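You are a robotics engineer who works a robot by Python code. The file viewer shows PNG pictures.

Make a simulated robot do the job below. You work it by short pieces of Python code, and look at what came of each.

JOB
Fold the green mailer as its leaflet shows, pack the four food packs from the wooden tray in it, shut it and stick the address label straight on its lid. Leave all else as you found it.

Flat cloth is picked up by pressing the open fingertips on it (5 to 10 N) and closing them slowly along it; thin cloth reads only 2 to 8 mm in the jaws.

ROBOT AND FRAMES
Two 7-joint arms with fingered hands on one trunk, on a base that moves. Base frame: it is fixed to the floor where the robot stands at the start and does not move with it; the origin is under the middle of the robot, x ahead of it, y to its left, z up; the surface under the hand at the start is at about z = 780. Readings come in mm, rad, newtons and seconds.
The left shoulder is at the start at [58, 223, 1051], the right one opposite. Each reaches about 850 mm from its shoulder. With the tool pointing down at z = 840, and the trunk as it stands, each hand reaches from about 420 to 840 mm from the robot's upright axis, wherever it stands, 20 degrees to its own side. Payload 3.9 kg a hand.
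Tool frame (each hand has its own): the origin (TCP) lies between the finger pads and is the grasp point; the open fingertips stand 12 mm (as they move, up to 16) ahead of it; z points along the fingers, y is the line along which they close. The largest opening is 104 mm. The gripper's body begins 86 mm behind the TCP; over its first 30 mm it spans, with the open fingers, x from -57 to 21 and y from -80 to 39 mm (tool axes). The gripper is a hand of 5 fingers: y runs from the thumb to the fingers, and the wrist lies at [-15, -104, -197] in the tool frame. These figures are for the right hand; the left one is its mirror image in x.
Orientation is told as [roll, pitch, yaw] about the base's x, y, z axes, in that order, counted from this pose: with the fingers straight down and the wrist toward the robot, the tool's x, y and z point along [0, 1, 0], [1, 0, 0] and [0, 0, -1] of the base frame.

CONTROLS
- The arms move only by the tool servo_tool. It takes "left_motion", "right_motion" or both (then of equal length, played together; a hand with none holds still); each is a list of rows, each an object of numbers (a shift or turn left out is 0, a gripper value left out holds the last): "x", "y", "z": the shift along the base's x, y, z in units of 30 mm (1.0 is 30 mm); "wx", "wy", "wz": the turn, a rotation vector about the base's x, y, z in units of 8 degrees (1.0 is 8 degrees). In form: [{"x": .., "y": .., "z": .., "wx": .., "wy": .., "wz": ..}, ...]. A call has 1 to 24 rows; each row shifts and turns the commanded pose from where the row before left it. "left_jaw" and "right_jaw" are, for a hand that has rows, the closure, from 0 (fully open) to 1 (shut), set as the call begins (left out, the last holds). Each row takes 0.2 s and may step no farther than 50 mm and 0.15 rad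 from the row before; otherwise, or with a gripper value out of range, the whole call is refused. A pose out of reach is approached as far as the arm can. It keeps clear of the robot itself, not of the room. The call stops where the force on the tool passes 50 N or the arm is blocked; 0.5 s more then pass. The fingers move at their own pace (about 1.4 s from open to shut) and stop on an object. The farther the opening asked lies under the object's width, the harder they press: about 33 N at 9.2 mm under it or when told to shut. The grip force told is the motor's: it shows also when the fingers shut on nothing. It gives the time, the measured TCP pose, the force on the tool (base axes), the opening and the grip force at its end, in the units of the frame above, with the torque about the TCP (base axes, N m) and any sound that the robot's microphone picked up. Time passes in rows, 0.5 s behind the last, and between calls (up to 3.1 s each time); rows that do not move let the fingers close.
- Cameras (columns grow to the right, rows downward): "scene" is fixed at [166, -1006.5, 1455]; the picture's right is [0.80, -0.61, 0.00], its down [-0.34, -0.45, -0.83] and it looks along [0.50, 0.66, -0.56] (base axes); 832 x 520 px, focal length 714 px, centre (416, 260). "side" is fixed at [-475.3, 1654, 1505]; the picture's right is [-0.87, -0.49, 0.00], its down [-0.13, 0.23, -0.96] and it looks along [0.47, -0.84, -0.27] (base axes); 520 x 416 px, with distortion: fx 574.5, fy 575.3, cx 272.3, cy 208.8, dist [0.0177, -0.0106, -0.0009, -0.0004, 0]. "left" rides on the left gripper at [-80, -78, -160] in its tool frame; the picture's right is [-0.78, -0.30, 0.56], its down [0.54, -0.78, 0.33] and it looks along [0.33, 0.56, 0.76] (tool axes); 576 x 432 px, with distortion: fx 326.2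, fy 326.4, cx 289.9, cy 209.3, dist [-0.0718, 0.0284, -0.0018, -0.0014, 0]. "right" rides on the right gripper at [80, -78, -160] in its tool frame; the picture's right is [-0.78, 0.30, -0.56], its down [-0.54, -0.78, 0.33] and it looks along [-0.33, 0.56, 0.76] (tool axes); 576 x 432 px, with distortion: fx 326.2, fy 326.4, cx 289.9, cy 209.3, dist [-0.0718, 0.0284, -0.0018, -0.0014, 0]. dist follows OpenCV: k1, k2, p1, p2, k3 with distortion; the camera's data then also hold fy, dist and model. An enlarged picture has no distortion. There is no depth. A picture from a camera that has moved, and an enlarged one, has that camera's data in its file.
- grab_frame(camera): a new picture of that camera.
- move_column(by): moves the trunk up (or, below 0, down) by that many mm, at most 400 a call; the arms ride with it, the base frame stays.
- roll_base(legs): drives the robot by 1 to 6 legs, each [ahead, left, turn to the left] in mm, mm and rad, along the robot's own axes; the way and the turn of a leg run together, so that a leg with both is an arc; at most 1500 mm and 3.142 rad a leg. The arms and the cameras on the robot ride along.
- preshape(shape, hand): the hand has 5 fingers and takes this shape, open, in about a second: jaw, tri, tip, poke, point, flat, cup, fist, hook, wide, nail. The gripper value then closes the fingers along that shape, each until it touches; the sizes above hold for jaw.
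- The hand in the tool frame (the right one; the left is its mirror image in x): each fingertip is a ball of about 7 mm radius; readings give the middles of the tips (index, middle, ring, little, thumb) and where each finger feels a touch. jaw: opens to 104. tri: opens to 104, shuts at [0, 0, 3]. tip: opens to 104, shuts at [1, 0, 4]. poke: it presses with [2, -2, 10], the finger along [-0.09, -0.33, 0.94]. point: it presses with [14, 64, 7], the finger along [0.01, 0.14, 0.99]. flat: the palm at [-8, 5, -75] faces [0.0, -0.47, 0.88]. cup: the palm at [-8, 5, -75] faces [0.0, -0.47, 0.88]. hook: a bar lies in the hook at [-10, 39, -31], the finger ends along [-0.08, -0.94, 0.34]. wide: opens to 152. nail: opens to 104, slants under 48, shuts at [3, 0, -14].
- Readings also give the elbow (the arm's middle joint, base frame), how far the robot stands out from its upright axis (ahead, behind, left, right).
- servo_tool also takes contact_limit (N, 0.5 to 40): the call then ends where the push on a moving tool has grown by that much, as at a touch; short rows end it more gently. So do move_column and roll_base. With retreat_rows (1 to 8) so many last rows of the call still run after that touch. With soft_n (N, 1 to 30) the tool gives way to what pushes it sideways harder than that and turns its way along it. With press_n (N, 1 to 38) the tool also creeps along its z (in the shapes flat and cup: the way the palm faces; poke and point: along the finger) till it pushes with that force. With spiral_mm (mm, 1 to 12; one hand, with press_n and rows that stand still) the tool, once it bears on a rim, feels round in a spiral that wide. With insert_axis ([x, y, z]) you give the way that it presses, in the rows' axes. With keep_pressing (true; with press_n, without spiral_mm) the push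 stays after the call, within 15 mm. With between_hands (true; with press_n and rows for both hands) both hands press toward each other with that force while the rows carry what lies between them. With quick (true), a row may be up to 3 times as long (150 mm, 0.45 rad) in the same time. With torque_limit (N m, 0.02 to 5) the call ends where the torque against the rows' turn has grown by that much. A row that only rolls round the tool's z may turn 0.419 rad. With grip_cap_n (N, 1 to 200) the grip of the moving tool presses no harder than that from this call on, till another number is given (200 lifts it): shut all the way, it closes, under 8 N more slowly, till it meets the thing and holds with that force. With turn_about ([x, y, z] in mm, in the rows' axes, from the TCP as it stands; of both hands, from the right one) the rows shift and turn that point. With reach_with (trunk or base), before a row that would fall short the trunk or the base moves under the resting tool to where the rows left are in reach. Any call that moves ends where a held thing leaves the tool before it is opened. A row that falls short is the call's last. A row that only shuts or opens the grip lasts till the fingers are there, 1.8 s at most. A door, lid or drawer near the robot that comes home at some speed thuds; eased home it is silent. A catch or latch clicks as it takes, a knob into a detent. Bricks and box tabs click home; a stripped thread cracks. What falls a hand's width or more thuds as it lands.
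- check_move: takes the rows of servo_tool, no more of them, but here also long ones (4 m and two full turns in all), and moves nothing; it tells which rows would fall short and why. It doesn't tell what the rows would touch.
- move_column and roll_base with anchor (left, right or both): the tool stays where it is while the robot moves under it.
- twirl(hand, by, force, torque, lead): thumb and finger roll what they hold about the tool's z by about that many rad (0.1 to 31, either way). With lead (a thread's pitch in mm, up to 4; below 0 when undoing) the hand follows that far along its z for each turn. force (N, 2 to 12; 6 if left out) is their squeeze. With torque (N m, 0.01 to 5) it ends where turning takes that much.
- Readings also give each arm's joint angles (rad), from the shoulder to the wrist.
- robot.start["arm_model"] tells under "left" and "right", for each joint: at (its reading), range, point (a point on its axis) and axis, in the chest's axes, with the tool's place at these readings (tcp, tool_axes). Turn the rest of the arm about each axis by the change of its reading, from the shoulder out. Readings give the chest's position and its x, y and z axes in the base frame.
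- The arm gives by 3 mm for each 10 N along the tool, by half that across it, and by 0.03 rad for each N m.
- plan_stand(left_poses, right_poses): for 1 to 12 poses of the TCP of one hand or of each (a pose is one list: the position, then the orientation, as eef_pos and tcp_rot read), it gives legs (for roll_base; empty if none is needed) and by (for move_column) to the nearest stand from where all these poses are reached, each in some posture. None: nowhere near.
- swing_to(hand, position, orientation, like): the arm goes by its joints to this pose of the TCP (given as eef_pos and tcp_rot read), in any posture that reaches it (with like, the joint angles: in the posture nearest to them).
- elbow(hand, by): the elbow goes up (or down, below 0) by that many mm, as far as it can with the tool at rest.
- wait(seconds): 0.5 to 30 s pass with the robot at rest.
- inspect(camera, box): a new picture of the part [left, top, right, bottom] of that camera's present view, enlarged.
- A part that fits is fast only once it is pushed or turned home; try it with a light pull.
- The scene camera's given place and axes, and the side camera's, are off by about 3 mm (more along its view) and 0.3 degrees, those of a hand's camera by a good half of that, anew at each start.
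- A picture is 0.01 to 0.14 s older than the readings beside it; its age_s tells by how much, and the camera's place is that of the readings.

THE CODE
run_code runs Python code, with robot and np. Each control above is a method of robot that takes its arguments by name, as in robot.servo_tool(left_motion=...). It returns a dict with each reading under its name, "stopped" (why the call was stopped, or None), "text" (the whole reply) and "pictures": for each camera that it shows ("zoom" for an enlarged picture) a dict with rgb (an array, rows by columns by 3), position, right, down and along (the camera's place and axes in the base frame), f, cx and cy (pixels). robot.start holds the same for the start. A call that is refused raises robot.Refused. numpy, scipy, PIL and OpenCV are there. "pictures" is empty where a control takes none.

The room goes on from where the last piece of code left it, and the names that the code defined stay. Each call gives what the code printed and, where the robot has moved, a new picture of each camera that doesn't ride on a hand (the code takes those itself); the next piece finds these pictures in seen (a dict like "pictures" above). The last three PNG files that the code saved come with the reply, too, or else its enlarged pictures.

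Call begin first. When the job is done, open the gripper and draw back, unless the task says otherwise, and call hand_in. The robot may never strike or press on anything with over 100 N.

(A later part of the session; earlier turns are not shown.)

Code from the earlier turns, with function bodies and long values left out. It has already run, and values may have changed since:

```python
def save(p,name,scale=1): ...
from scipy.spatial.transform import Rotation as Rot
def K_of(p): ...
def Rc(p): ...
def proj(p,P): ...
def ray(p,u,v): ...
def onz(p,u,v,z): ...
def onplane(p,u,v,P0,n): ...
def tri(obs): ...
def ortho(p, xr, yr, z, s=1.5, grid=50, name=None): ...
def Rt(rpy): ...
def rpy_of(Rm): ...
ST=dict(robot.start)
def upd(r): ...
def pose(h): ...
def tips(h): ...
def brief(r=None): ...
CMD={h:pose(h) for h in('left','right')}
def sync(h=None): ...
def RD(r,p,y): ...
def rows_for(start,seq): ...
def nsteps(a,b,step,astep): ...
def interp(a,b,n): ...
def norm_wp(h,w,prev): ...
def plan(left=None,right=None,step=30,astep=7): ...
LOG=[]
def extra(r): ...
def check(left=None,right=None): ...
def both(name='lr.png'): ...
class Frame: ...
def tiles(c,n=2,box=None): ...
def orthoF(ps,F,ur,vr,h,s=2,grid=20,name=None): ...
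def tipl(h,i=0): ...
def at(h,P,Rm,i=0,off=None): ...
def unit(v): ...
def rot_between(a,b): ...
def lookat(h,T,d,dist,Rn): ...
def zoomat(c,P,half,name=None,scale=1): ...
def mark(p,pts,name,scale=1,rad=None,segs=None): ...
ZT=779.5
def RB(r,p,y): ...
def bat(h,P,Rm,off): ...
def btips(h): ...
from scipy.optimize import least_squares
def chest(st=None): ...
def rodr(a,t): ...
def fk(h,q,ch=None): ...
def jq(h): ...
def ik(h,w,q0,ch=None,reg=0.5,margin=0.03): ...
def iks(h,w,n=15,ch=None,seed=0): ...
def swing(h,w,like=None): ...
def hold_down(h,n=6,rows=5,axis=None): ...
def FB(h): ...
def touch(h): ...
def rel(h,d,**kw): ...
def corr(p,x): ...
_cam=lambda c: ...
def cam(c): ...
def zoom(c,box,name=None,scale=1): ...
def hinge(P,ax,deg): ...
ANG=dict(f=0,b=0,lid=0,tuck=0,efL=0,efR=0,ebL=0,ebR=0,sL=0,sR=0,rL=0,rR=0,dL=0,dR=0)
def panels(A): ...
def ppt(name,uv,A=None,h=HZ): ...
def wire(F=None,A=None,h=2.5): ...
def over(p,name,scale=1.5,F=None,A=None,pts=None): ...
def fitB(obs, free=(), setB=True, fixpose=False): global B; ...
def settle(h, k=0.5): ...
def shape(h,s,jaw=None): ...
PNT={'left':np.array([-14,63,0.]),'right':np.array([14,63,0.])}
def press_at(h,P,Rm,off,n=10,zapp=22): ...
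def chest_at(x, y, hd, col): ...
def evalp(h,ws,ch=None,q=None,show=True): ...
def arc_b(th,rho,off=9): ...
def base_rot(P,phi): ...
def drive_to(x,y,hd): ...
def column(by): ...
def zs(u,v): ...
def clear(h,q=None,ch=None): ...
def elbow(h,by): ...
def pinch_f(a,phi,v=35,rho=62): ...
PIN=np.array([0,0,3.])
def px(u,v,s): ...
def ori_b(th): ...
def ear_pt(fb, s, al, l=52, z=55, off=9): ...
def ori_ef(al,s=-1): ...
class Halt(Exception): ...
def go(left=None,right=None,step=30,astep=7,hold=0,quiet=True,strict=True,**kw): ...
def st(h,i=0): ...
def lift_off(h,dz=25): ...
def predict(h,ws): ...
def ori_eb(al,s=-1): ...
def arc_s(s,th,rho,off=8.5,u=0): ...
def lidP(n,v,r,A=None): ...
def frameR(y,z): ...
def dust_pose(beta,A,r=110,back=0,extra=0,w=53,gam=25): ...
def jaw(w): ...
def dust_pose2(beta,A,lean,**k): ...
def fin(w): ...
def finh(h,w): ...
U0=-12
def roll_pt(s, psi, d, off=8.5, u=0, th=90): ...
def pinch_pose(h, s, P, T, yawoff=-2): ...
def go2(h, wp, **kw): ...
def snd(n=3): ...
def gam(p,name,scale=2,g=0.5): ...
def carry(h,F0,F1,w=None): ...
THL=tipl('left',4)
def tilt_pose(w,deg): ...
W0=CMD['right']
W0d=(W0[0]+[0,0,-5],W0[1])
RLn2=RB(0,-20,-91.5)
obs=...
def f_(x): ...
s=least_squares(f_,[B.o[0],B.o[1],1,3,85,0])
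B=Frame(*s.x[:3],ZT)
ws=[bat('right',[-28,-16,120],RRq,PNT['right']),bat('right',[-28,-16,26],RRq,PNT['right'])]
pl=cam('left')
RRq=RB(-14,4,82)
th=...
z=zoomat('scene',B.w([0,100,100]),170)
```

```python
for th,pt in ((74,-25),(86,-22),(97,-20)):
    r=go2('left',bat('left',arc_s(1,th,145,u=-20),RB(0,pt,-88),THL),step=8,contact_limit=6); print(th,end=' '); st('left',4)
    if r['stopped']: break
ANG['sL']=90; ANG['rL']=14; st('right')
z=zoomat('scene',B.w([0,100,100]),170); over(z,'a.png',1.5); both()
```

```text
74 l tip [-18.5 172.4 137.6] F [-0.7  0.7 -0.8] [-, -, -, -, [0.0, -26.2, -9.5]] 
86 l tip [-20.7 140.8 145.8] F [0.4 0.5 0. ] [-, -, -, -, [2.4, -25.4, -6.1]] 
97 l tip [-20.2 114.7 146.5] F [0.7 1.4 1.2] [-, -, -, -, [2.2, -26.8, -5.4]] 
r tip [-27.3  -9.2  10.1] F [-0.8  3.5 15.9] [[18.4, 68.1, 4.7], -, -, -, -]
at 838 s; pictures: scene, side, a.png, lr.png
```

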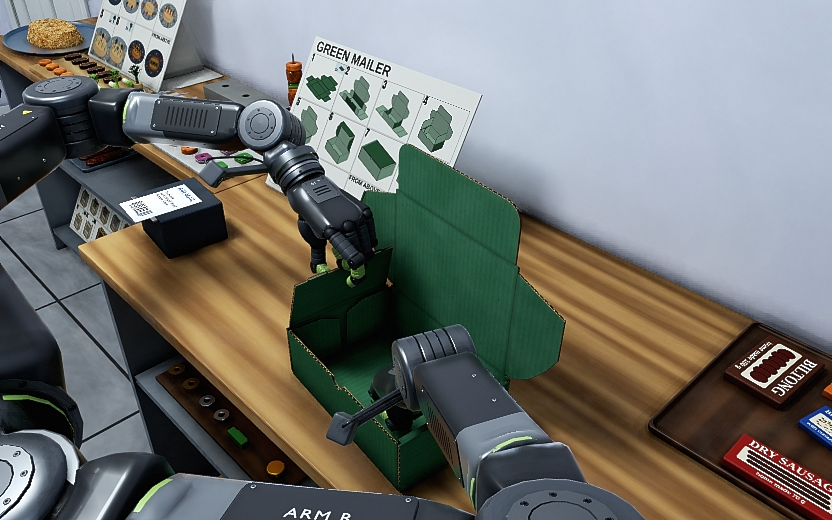

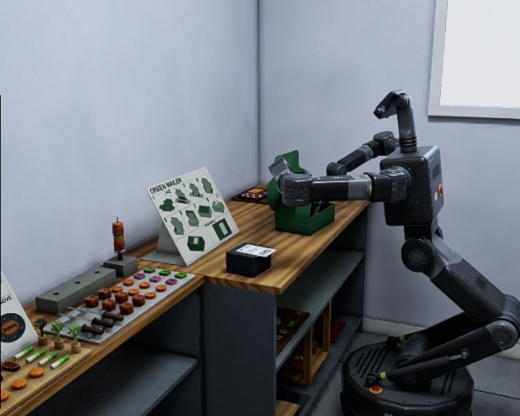

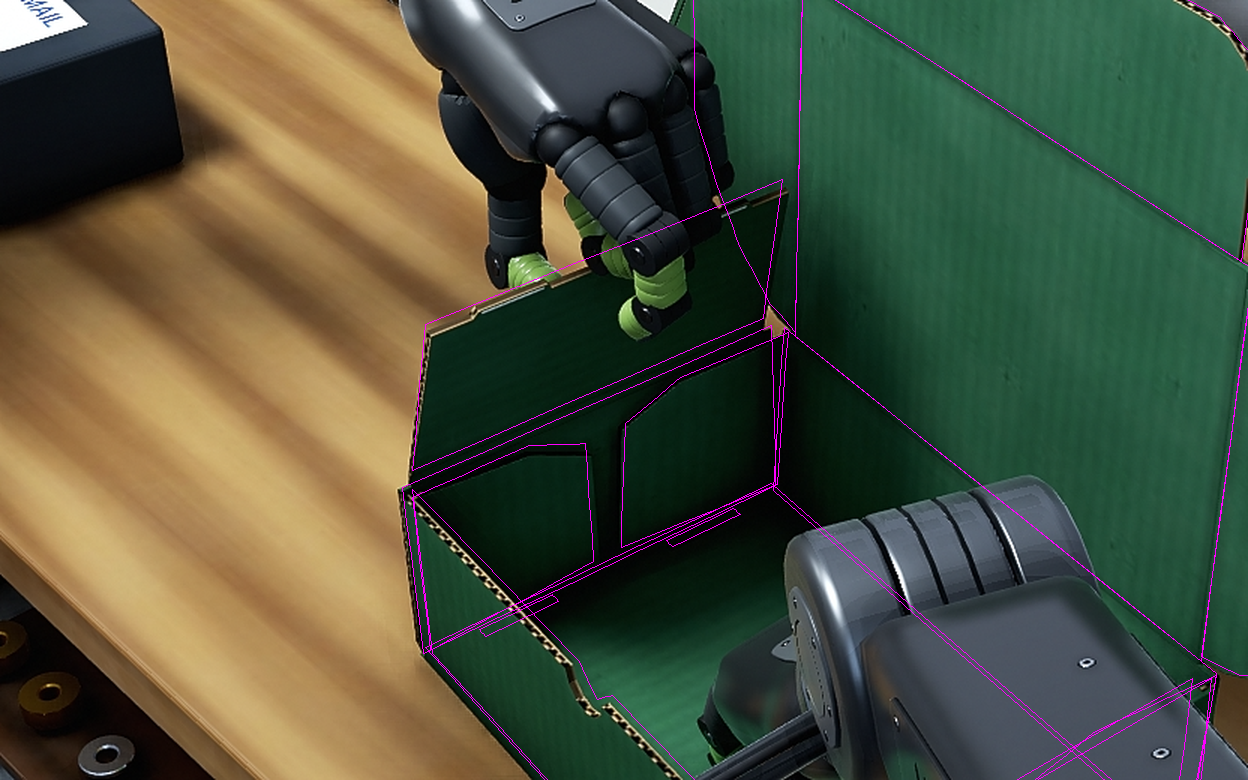

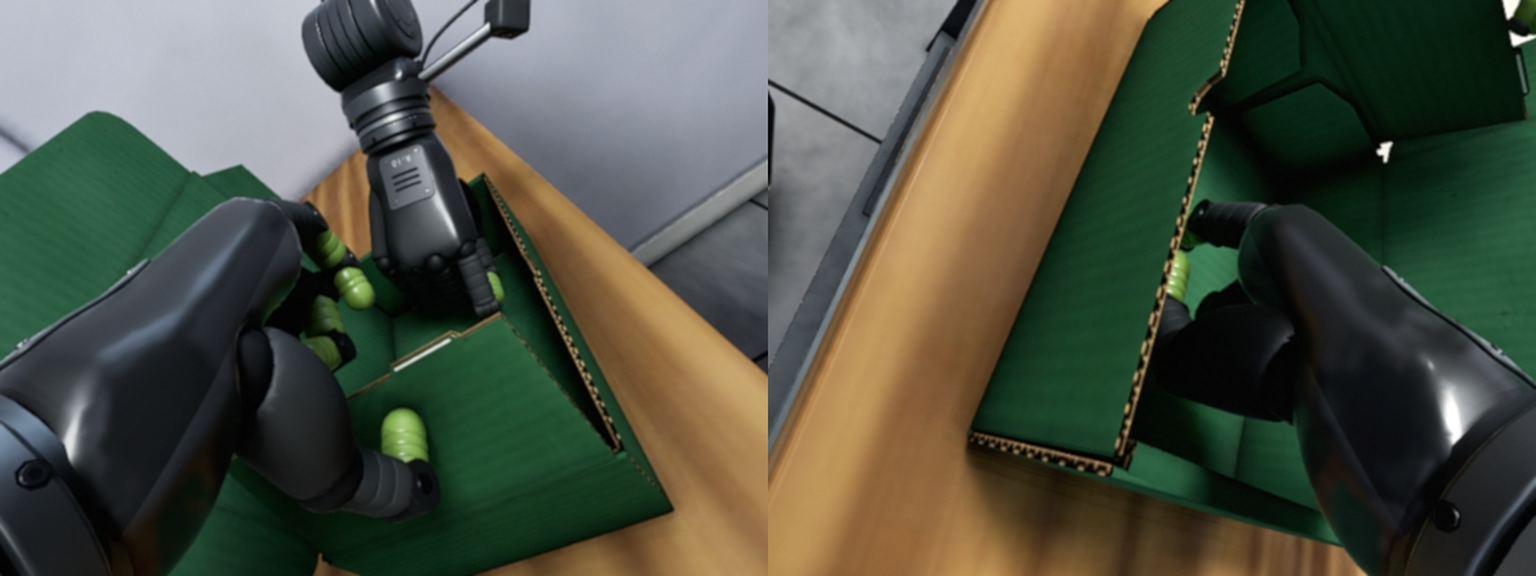

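```python
r=upd(robot.wait(seconds=10))
go2('left',[bat('left',arc_s(1,th,146,u=-20),RB(0,-22,-88),THL) for th in (85,72,58)],step=10,hold=1); st('left',4)
z=zoomat('scene',B.w([0,100,100]),170)
go2('left',(CMD['left'][0]+[0,0,65],CMD['left'][1]),step=15); st('left',4)
go(left=(CMD['left'][0]+B.R@np.array([0,75,0]),CMD['left'][1]))
shape('left','jaw',jaw(56))
ANG['sL']=70; ANG['rL']=0
z=zoomat('scene',B.w([0,100,100]),170); over(z,'a.png',1.5); print(btips('left')); st('right')
```

```text
l tip [-18.5 208.6 122.1] F [-0.8 -0.3  0.4]  
l tip [-19.1 207.2 185.5] F [ 0.1 -0.1  0. ]  
left jaw 55.8 [[-6.4, 35.1, 4.1], [11.6, 34.6, 3.8], [26.5, 36.5, -0.1], [43.2, 38.2, -11.8], [0.1, -35.1, 2.8]]
[[-23.2 213.6 193.3]
 [ -5.2 214.8 193.5]
 [  9.6 215.1 198. ]
 [ 26.1 218.4 209.6]
 [-18.8 279.5 168.4]]
r tip [-26.7  -9.    9.5] F [-0.1  3.  15.7] [[18.1, 67.6, 4.4], -, -, -, -]
at 857 s; pictures: scene, side, a.png
```

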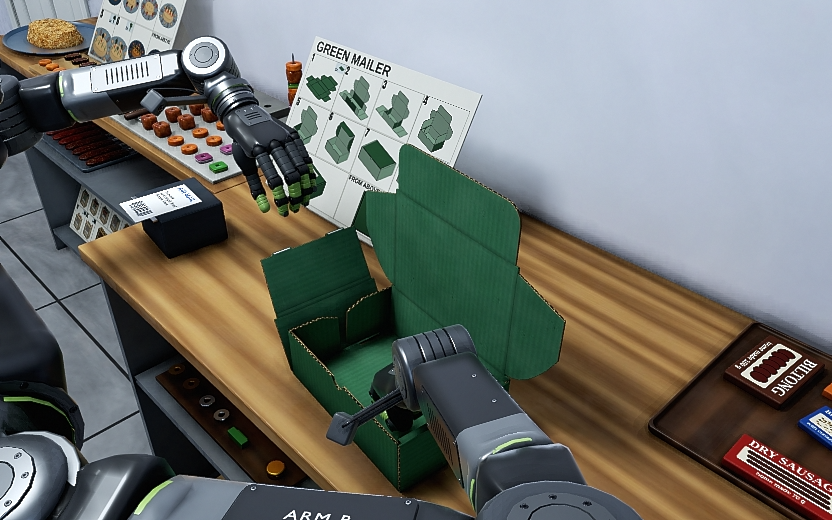

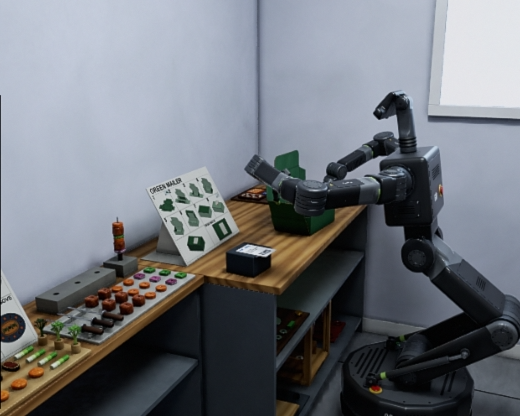

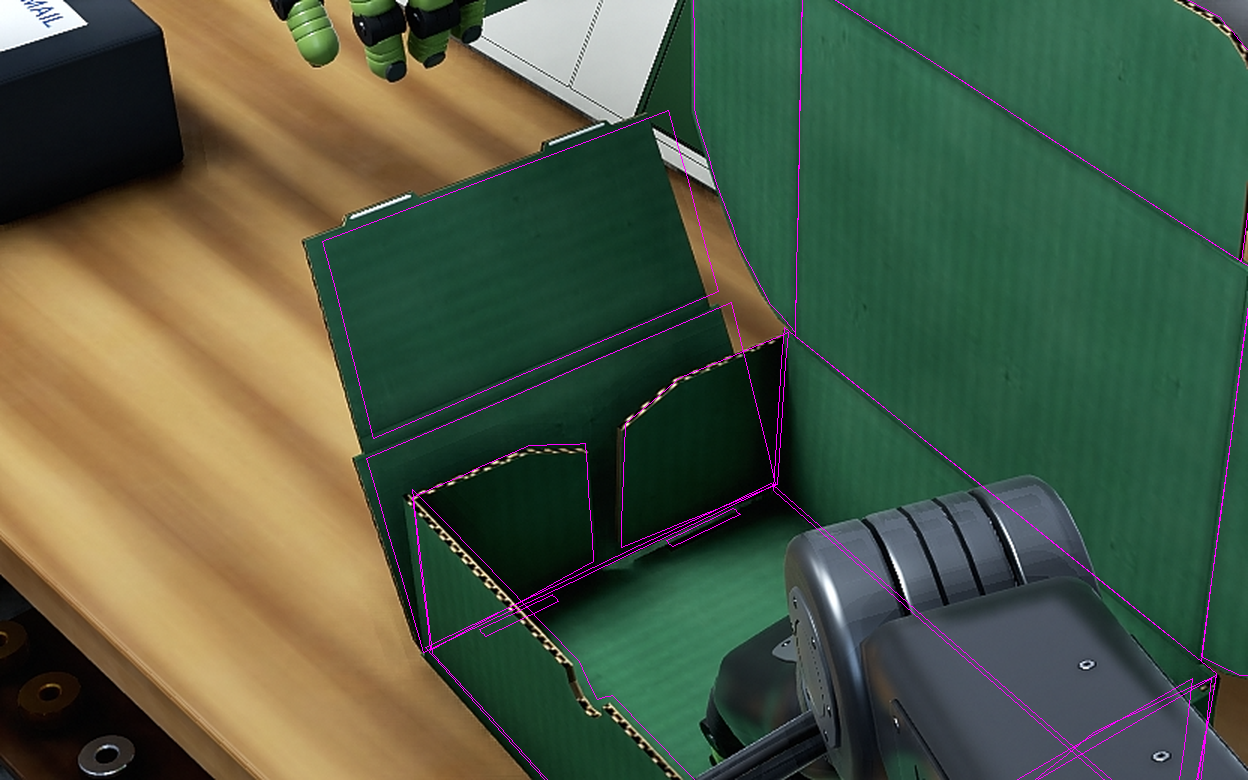

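```python
fitB([(z,'rL',(-73.5,285),px(304,240,1.5)),(z,'rL',(73.5,285),px(647,114,1.5)),(z,'sL',(-80.5,203),px(354,458,1.5)),(z,'sL',(80.5,203),px(718,307,1.5)),(z,'f',(-157.5,120.5),px(408,497,1.5)),(z,'b',(157,120.5),px(786,331,1.5)),(z,'b',(157,-120.5),px(1216,677,1.5)),(z,'sL',(-80.5,124),px(421,650,1.5))],free=('f','b','sL','rL'))
RJ=RB(0,-28,-88); FL=lambda w: finh('left',w)
ws=[bat('left',[U0,240,175],RJ,FL(56)),bat('left',arc_s(1,50,146,u=U0),RJ,FL(56))]
predict('left',ws+[bat('left',roll_pt(1,88,52,u=U0),RB(0,-30,-88),FL(72)),bat('left',[U0,108,36],RB(0,0,-88),FL(9))])
go(left=ws); st('left',1)
for th in (66,78,88):
    r=go2('left',bat('left',arc_s(1,th,146,u=U0),RJ,FL(56)),step=10,contact_limit=7); print(th,end=' '); st('left',1)
    if r['stopped']: raise Halt('x')
RJ=RB(0,-30,-88)
for psi,d in ((10,60),(30,58),(50,56),(70,54),(88,52)):
    r=go2('left',bat('left',roll_pt(1,psi,d,u=U0),RJ,FL(72)),step=8,contact_limit=9,left_jaw=jaw(72)); print(psi,end=' '); st('left',1)
    if r['stopped']: break
st('right'); print(btips('left'))
ANG['sL']=90; ANG['rL']=psi
z=zoomat('scene',B.w([0,60,80]),150); over(z,'b.png',1.5); both()
```

```text
Frame(547.1,-459.9,0.00,779.5) {'f': np.float64(89.1), 'b': np.float64(84.1), 'sL': np.float64(62.7), 'rL': np.float64(3.0)} res mm [0.2 0.9 0.1 1.5 1.  0.3 1.  1.7]
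   l err 0.0 marg 0.28 elb [ 254.   97. 1042.] wr [ 540.   -1. 1067.] {'label': 132, 'table': 204, 'leaflet': 228, 'wall': 896}
   l err 0.0 marg 0.3 elb [ 258.   93. 1018.] wr [ 540.  -17. 1000.] {'label': 85, 'table': 159, 'leaflet': 197, 'wall': 896}
   l err 0.0 marg 0.41 elb [ 320.   45. 1003.] wr [ 539. -163.  976.] {'label': 82, 'table': 135, 'leaflet': 201, 'wall': 874}
   l err 0.0 marg 0.75 elb [ 365.    3. 1077.] wr [ 543. -235. 1018.] {'label': 157, 'table': 176, 'leaflet': 226, 'wall': 801}
l tip [ -2.6 225.7 110. ] F [ 0.   0.  -0.7]  
66 l tip [ -3.5 191.9 131.7] F [ 0.4  0.6 -0.2]  
78 l tip [ -3.5 163.6 143. ] F [0.  0.7 0.6]  
88 l tip [ -3.9 138.7 147.2] F [-0.2  0.8 -0.1] [-, [11.2, 53.4, -2.5], -, -, -] 
10 l tip [ -4.2 118.7 151.6] F [-0.4 -0.3  0.2] [-, [6.4, 54.2, 5.7], -, -, -] 
30 l tip [ -4.3 102.8 142.5] F [0.3 1.9 0.4] [[-9.9, 45.9, 10.5], -, -, -, -] 
50 l tip [ -3.6  86.1 130.9] F [-0.2  1.2  1.1] [[-9.7, 47.2, 10.5], -, -, -, -] 
70 l tip [ -3.6  73.4 114.1] F [0.3 0.4 2.5] [-, [8.4, 43.4, 12.3], -, -, -] 
88 l tip [-3.7 67.  98.2] F [-0.6  0.1  2.3] [-, [9.3, 44.2, 11.4], -, -, -] 
r tip [-25.2  -8.9  11.3] F [ 0.3  2.9 15.8] [[17.8, 68.4, 5.6], -, -, -, -] 
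[[-20.6  67.6  96.9]
 [ -3.7  67.   98.2]
 [ 11.5  70.5 101.1]
 [ 27.7  76.5 112.5]
 [-18.3 142.9  54. ]]
at 871 s; pictures: scene, side, b.png, lr.png
```

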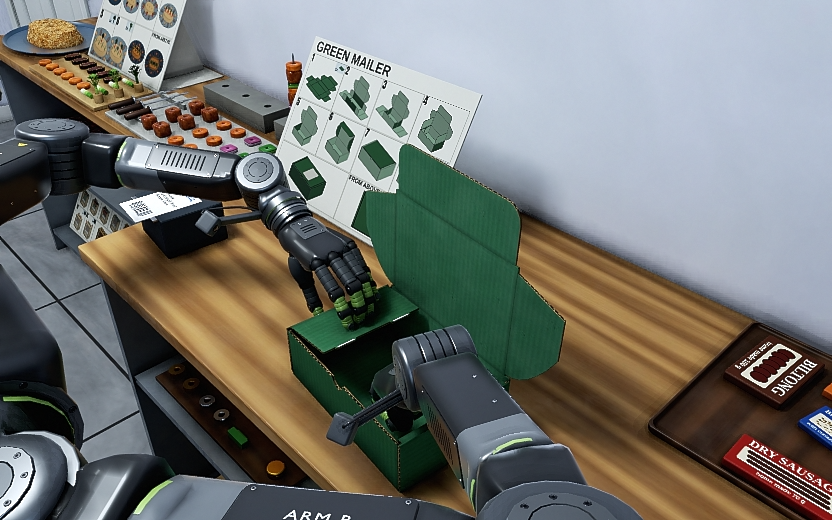

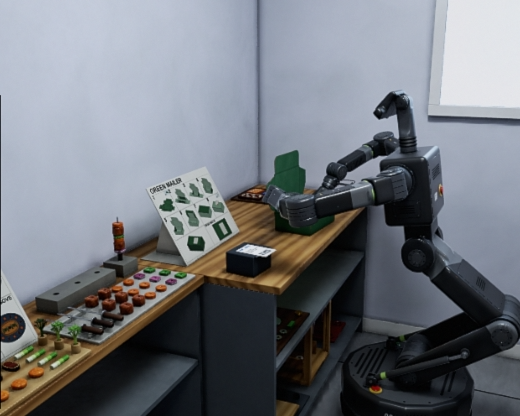

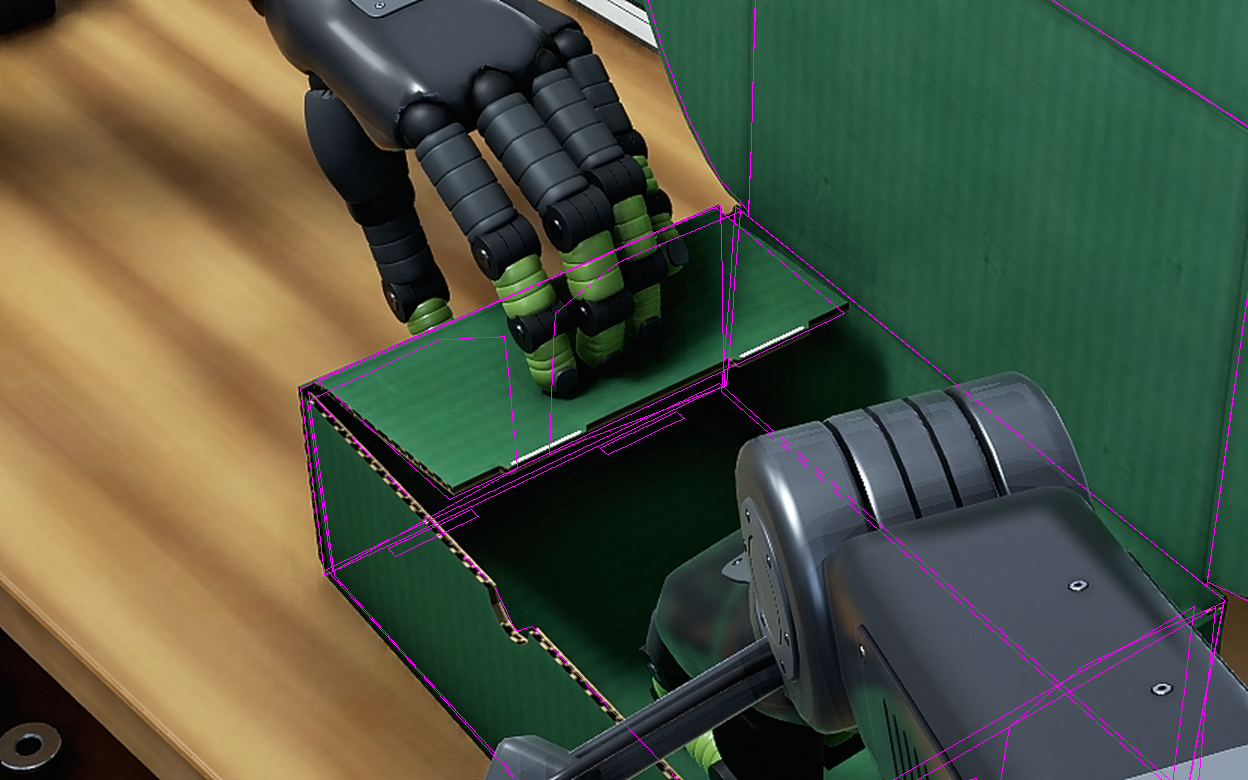

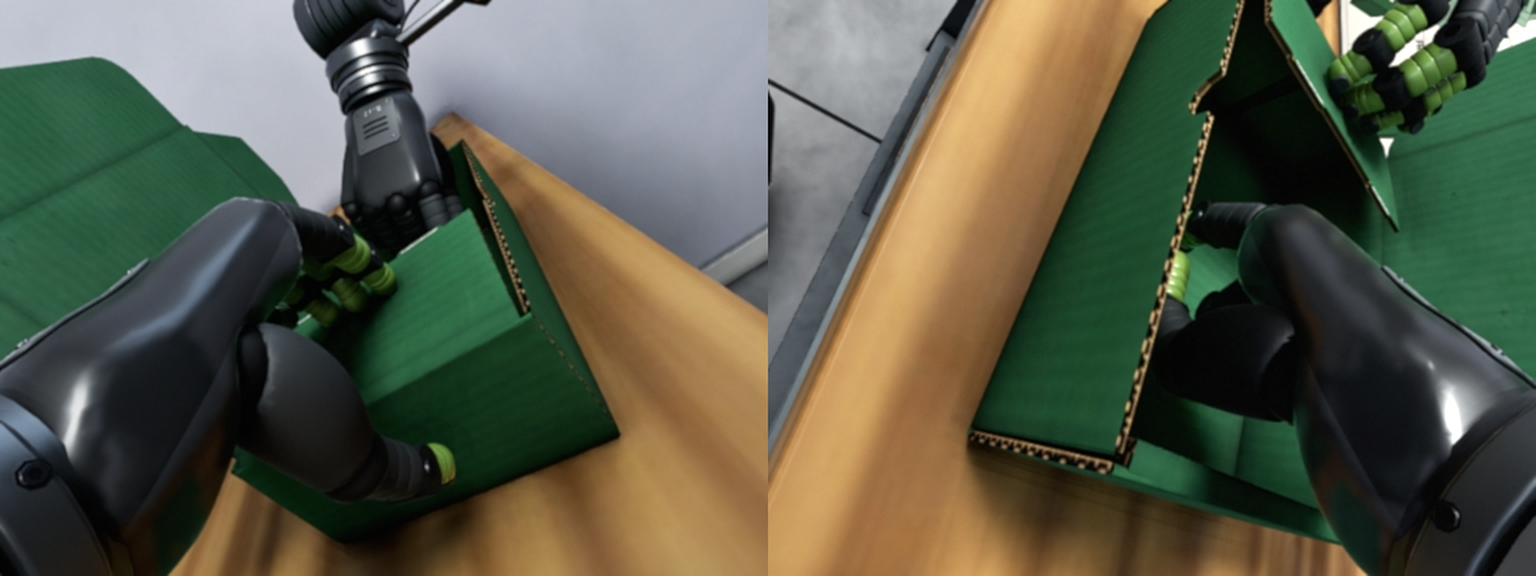

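```python
steps=[(roll_pt(1,psi,d,u=U0,off=9),tz,14) for psi,d,tz in((100,52,50),(112,51,46),(124,50,43),(136,48,41),(148,46,40))]+[(np.array([U0,97,40.]),37,14)]
for P,tz,cap in steps:
    wp,w,pt=pinch_pose('left',1,P,np.array([U0,134,tz]))
    r=go2('left',wp,step=8,astep=3,contact_limit=10)
    if r['stopped']: st('left',1); raise Halt('x')
    go2('left',wp,hold=1,left_jaw=jaw(w),grip_cap_n=cap); print(round(w,1),ST['left_width'],ST['left_finger_force'],btips('left')[4],end=' '); st('left',1)
wp,w,pt=pinch_pose('left',1,np.array([U0,109,36]),np.array([U0,133,36]))
r=go2('left',wp,step=8,astep=3,contact_limit=10)
for cap in (20,28,34):
    r=go2('left',wp,hold=6,left_jaw=1,grip_cap_n=cap); print(cap,ST['left_width'],ST['left_finger_force'],btips('left')[4],end=' '); st('left',1); snd(1)
st('right')
ANG['rL']=180
z=zoomat('scene',B.w([0,90,40]),90); gam(z,'b.png',1.5,0.6); both()
```

```text
61.1 57.3 2.1 [-19.1 132.6  51.3] l tip [-4.5 66.8 84.2] F [0.3 0.5 1.2] [[-5.8, 32.5, 8.4], [11.5, 37.0, 12.2], -, -, [-0.1, -31.0, 6.5]] 
56.6 57.3 0.2 [-16.5 133.7  46.2] l tip [-3.4 67.3 72.9] F [0.5 0.  1.8] [[-6.2, 30.7, 9.8], [14.6, 34.8, 11.8], -, -, -] 
50.4 46.2 1.2 [-16.9 132.4  44.9] l tip [-3.5 73.3 63.2] F [-0.3  0.4  1.5] [[-6.3, 26.2, 8.7], [13.1, 27.6, 10.5], -, -, [-0.1, -25.8, 5.2]] 
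42.5 43.4 5.1 [-16.7 132.3  40.4] l tip [-3.1 76.8 54.2] F [ 0.3 -0.5  0.8] [[-5.4, 24.7, 6.6], [10.6, 23.7, 6.6], -, -, [-0.2, -22.3, 4.4]] 
34.0 35.4 10.1 [-16.2 131.5  40.4] l tip [-4.1 86.2 47.6] F [ 0.1 -0.3  1.4] [[-6.3, 18.7, 6.1], [10.0, 20.5, 6.5], [28.2, 18.5, 3.0], -, [0.3, -15.7, 3.3]] 
21.8 21.9 6.7 [-16.2 131.9  38.5] l tip [-4.3 97.6 39.4] F [ 0.3 -0.3  0.5] [[-6.2, 12.6, 5.0], [11.1, 13.6, 5.3], [27.5, 13.8, 2.5], -, [-0.3, -9.4, 2.2]] 
20 20.6 20.0 [-15.5 131.6  39.9] l tip [-3.9 98.9 37.7] F [-0.1 -4.7  4.2] [[-6.9, 13.9, 4.9], [12.6, 15.3, 5.0], [26.8, 14.2, 1.4], [42.3, 10.6, -11.6], [-1.2, -8.1, 2.6]] 
28 19.3 28.3 [-16.5 131.   41.8] l tip [-6.2 98.5 39.4] F [-0.4 -4.2  4.4] [[-6.7, 14.7, 5.1], [10.6, 13.7, 5.0], [28.0, 14.7, 1.3], [41.7, 9.4, -10.9], [-1.2, -7.7, 1.5]] 
34 17.3 33.0 [-15.9 132.1  40.4] l tip [ -4.6 105.9  39.2] F [-0.9 -1.5  4.4] [[-4.7, 11.2, 4.2], [10.8, 12.1, 4.0], [28.1, 12.7, -0.6], [43.5, 10.4, -9.7], [-0.1, -5.9, 1.0]] 
r tip [-24.6  -8.6   9.1] F [ 1.2  3.3 16.2] [[18.0, 67.4, 4.9], -, -, -, -]
at 896 s; pictures: scene, side, b.png, lr.png
```

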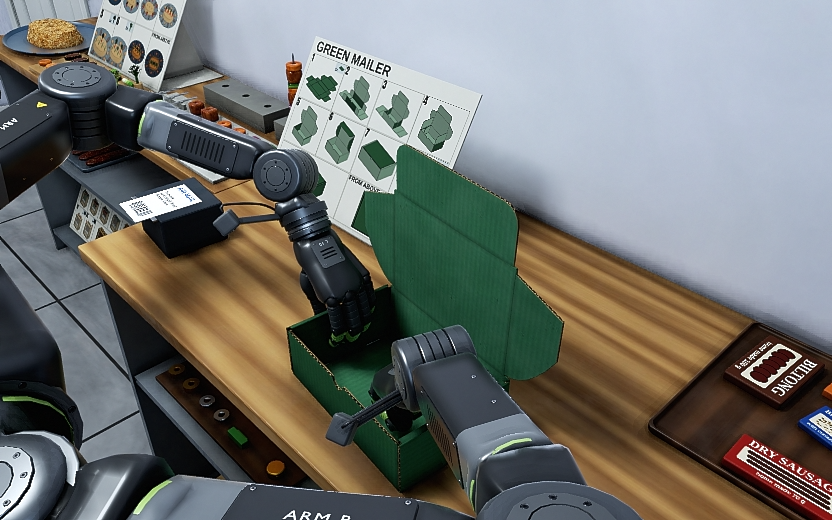

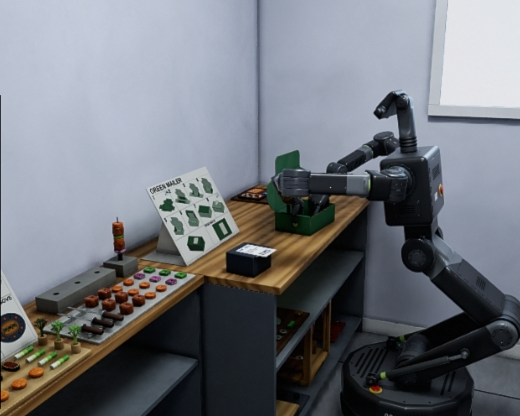

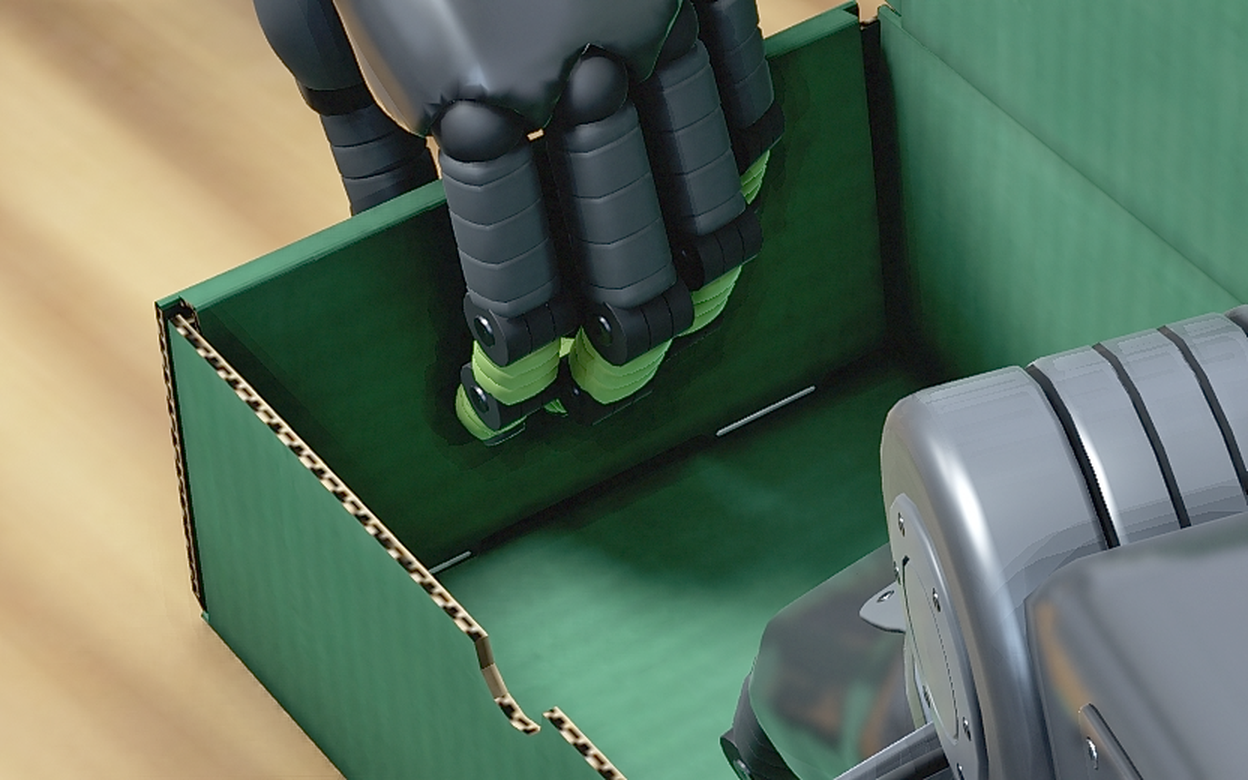

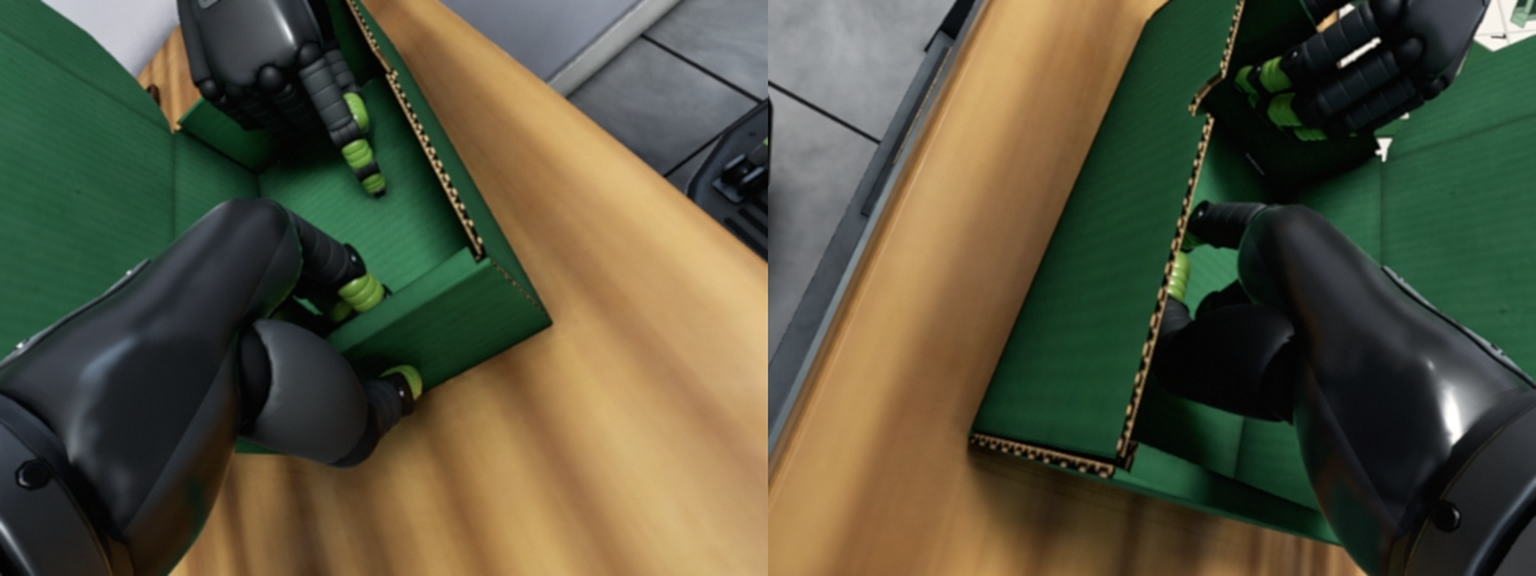

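```python
wp=(CMD['left'][0]+B.R@np.array([0,0,2.5]),CMD['left'][1])
r=go2('left',wp,hold=8,step=2,left_jaw=1,grip_cap_n=40); print(ST['left_width'],ST['left_finger_force'],btips('left')[4],end=' '); st('left',1); snd(1)
z=zoomat('scene',B.w([0,90,40]),90); gam(z,'b.png',1.5,0.6)
```

```text
8.7 33.0 [-17.4 130.3  40.8] l tip [ -5.4 111.3  39.3] F [-0.5  2.8  0.3] [[-1.8, 6.3, 2.9], [11.8, 7.0, 3.2], [27.8, 6.9, -0.6], [43.4, 7.2, -13.4], [-0.2, -2.8, 0.5]]
at 899 s; pictures: scene, side, b.png
```

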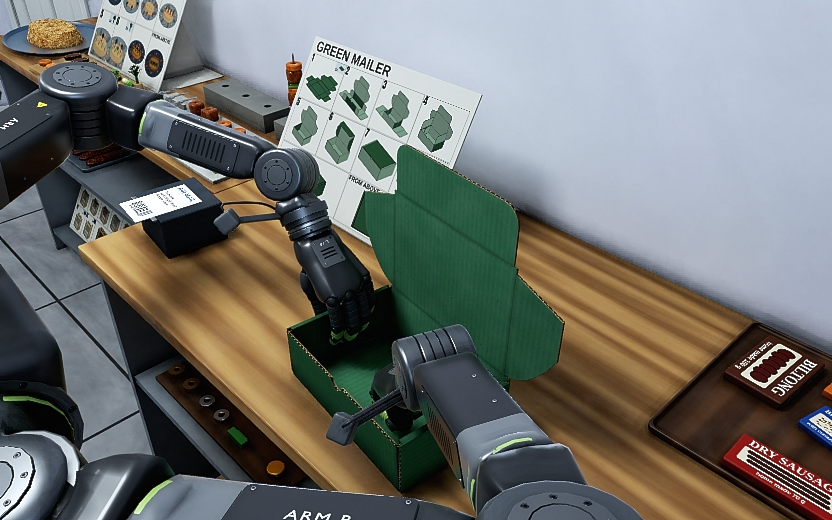

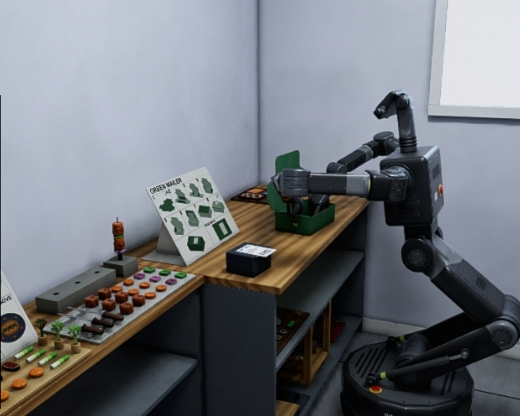

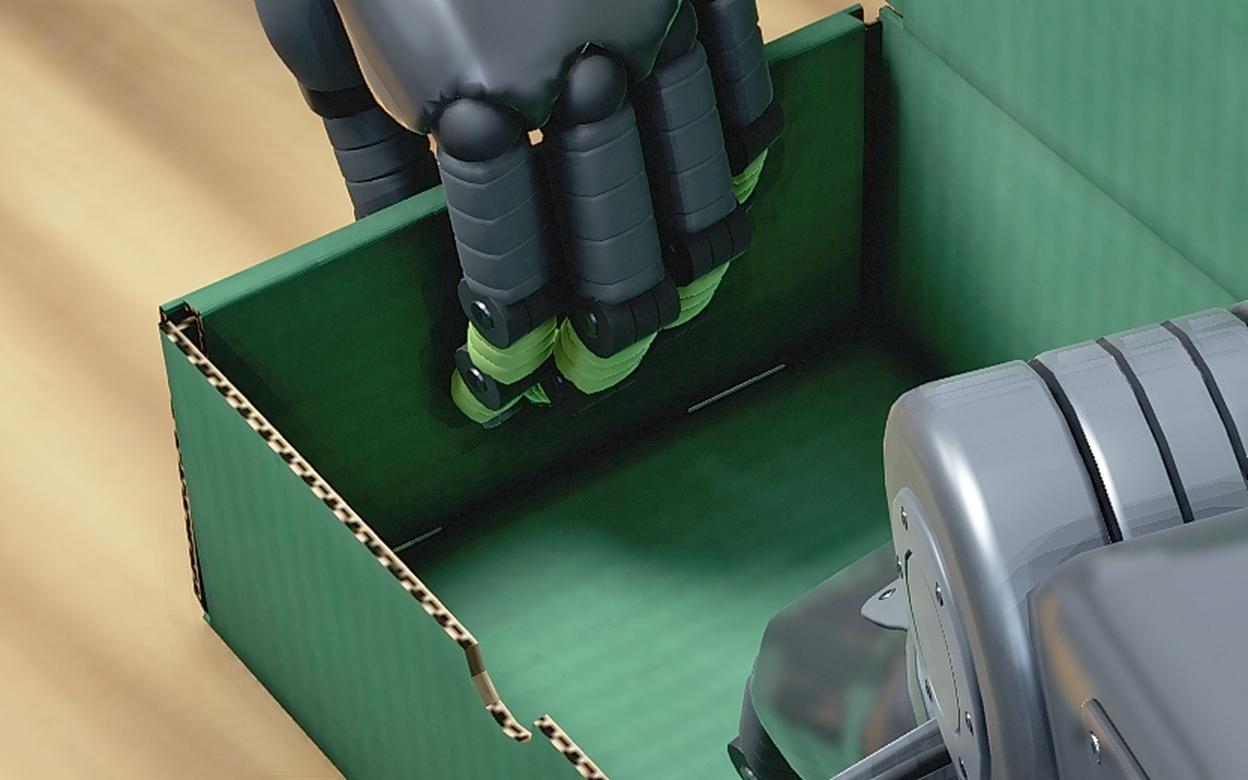

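```python
r=upd(robot.wait(seconds=6)); LOG.append(r['text'])
r=go2('left',CMD['left'],hold=4,left_jaw=jaw(40)); st('left',1); snd(2)
RJ0=RB(0,0,-90)
go(left=[(CMD['left'][0]+[0,0,75],CMD['left'][1]),bat('left',[-8,117,104],RJ0,FL(40))],step=15)
za=zoomat('scene',B.w([0,90,40]),90)
r=go2('left',bat('left',[-8,117,84],RJ0,FL(40)),step=2,contact_limit=3); st('left',1); snd(1)
for n,k in ((8,8),(14,20)):
    r=upd(robot.servo_tool(left_motion=[{}]*k,press_n=n,insert_axis=[0,0,-1])); LOG.append(r['text']); sync('left'); st('left',1); snd(1)
go2('left',(CMD['left'][0]+[0,0,40],CMD['left'][1]),step=10,hold=1); snd(1)
gam(za,'a.png',1.5,0.6)
z=zoomat('scene',B.w([0,90,40]),90); gam(z,'b.png',1.5,0.6)
```

```text
l tip [-4.1 94.2 38.6] F [-0.3  0.5  0.3]  heard: click, click, click, click
SOUND heard: click, click, click, click
STOP stopped in row 10 (left hand): the force on the tool changed by as much as was asked; the 
l tip [ -0.4 118.3  90.3] F [-0.5  0.4  1.3] [-, [7.3, 25.3, 12.6], -, -, -] stopped in row 10 (left hand): the force on the tool changed
l tip [ -0.3 115.9  90.7] F [-0.4  0.5  6.6] [-, [7.3, 24.4, 10.7], -, -, -] 
l tip [  0.  116.4  90.7] F [-1.8  1.2 13.6] [-, [7.3, 25.0, 12.3], -, -, -]
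at 920 s; pictures: scene, side, a.png, b.png
```

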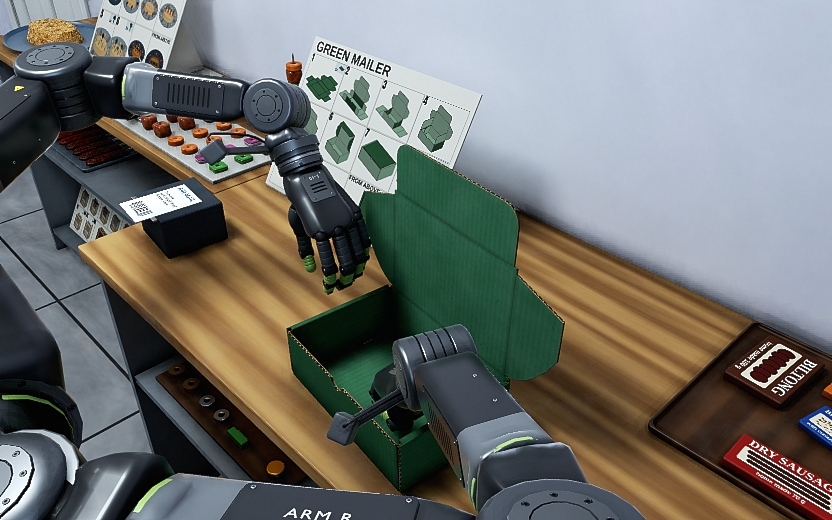

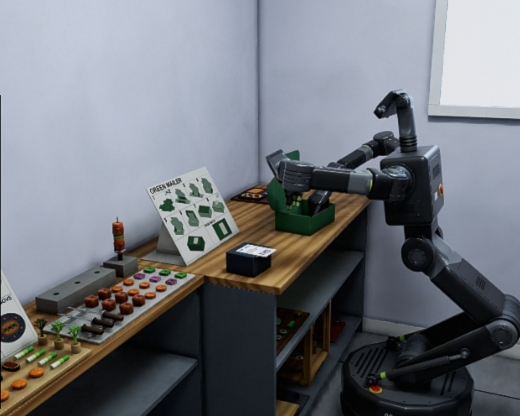

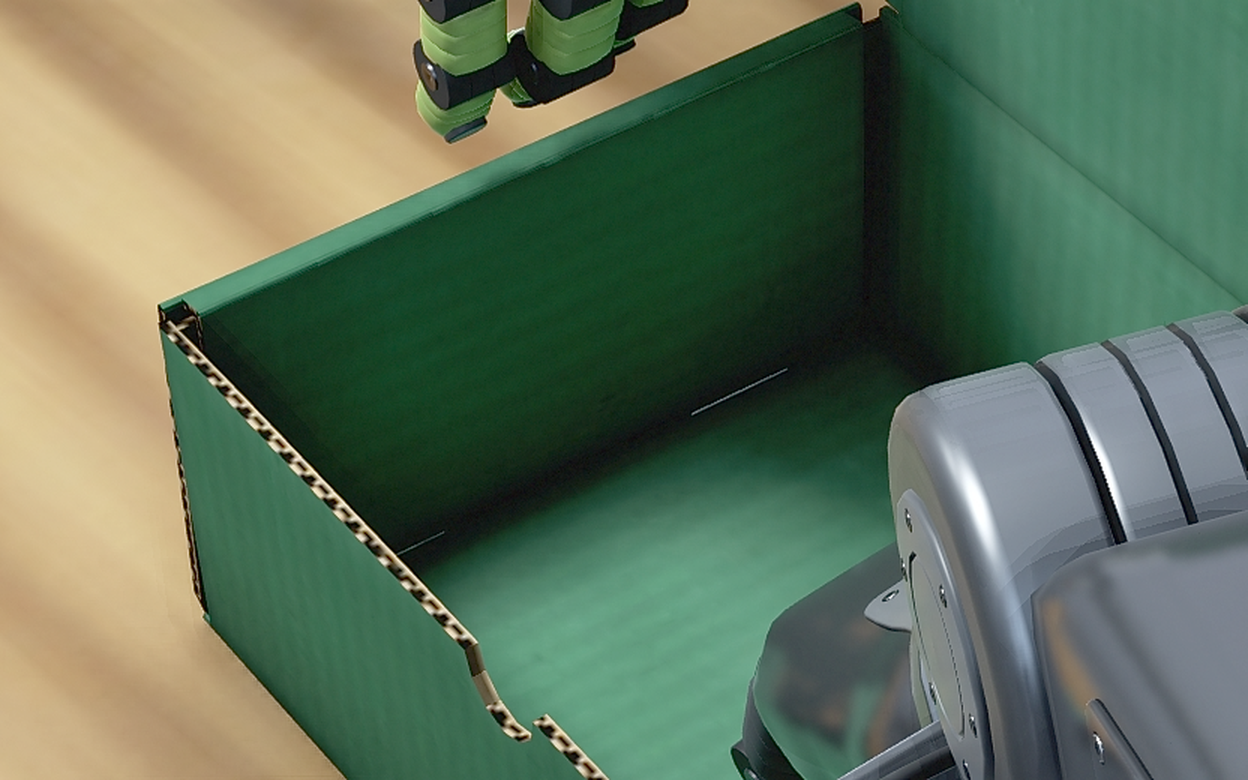

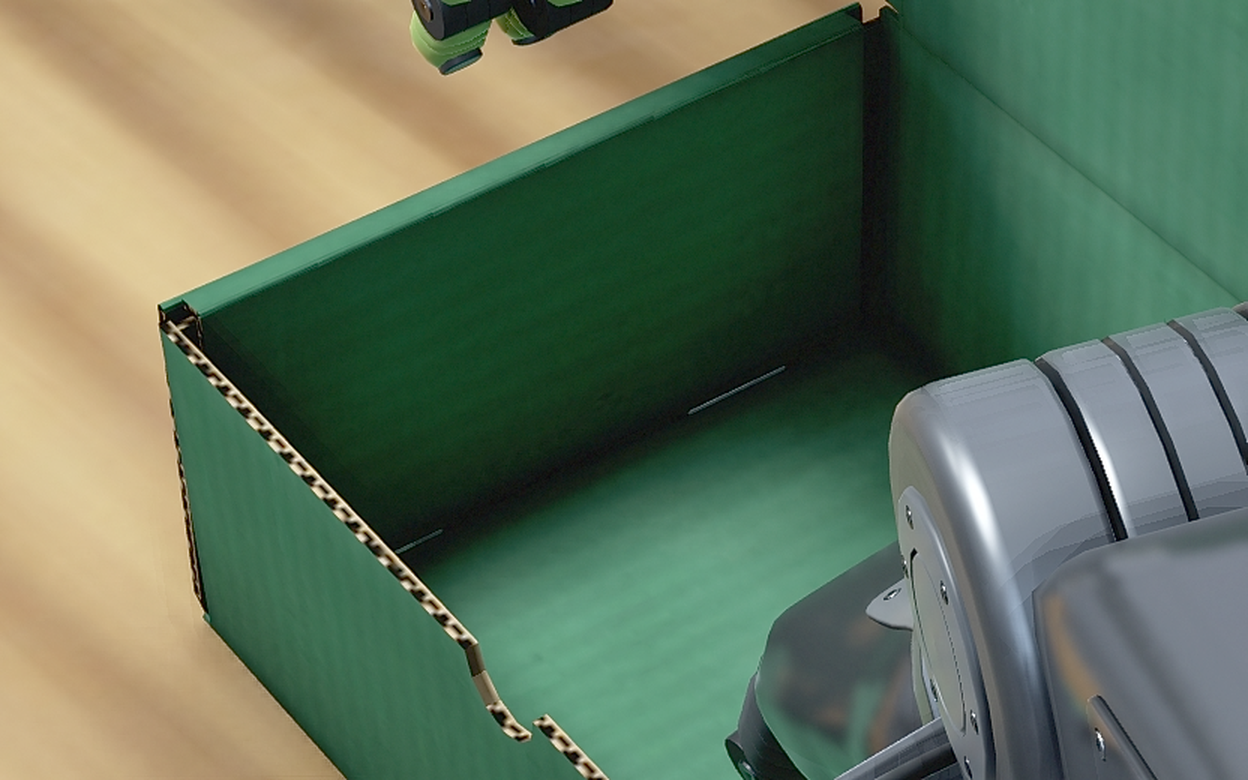

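```python
lift_off('right',25)
go(right=(CMD['right'][0]+[0,0,110],CMD['right'][1]),step=20); snd(2)
go(right=bat('right',[-10,-117,125],RB(0,0,88),PNT['right']))
go(left=bat('left',[-40,190,190],RB(0,-5,-80),PIN))
go(right=bat('right',[-10,-118.5,102],RB(0,0,88),PNT['right']),step=12); settle('right')
r=go2('right',bat('right',[-10,-118.5,84],RB(0,0,88),PNT['right']),step=2,contact_limit=3); st('right'); snd(1)
r=upd(robot.servo_tool(right_motion=[{}]*10,press_n=10,insert_axis=[0,0,-1])); LOG.append(r['text']); sync('right'); st('right'); snd(1)
go2('right',(CMD['right'][0]+[0,0,70],CMD['right'][1]),step=15,hold=1); snd(1)
z=zoomat('scene',B.w([0,0,80]),170); over(z,'a.png',1.5)
z2=zoomat('left',B.w([0,-115,20]),70); gam(z2,'b.png',2,0.6)
z3=zoom('scene',[255,25,500,235]); save(z3,'c.png',1.5)
```

```text
!! off left 9.4 1.0
STOP stopped in row 9 (right hand): the force on the tool changed by as much as was asked; the 
r tip [  -9.2 -119.    88.7] F [-0.  -0.3  2.2] [[13.8, 63.4, 5.3], -, -, -, -] stopped in row 9 (right hand): the force on the tool changed
r tip [ -10.4 -117.8   87.3] F [ 0.  -1.4  7.4] [[14.5, 63.7, 4.6], -, -, -, -]
at 933 s; pictures: scene, side, a.png, b.png, c.png
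```

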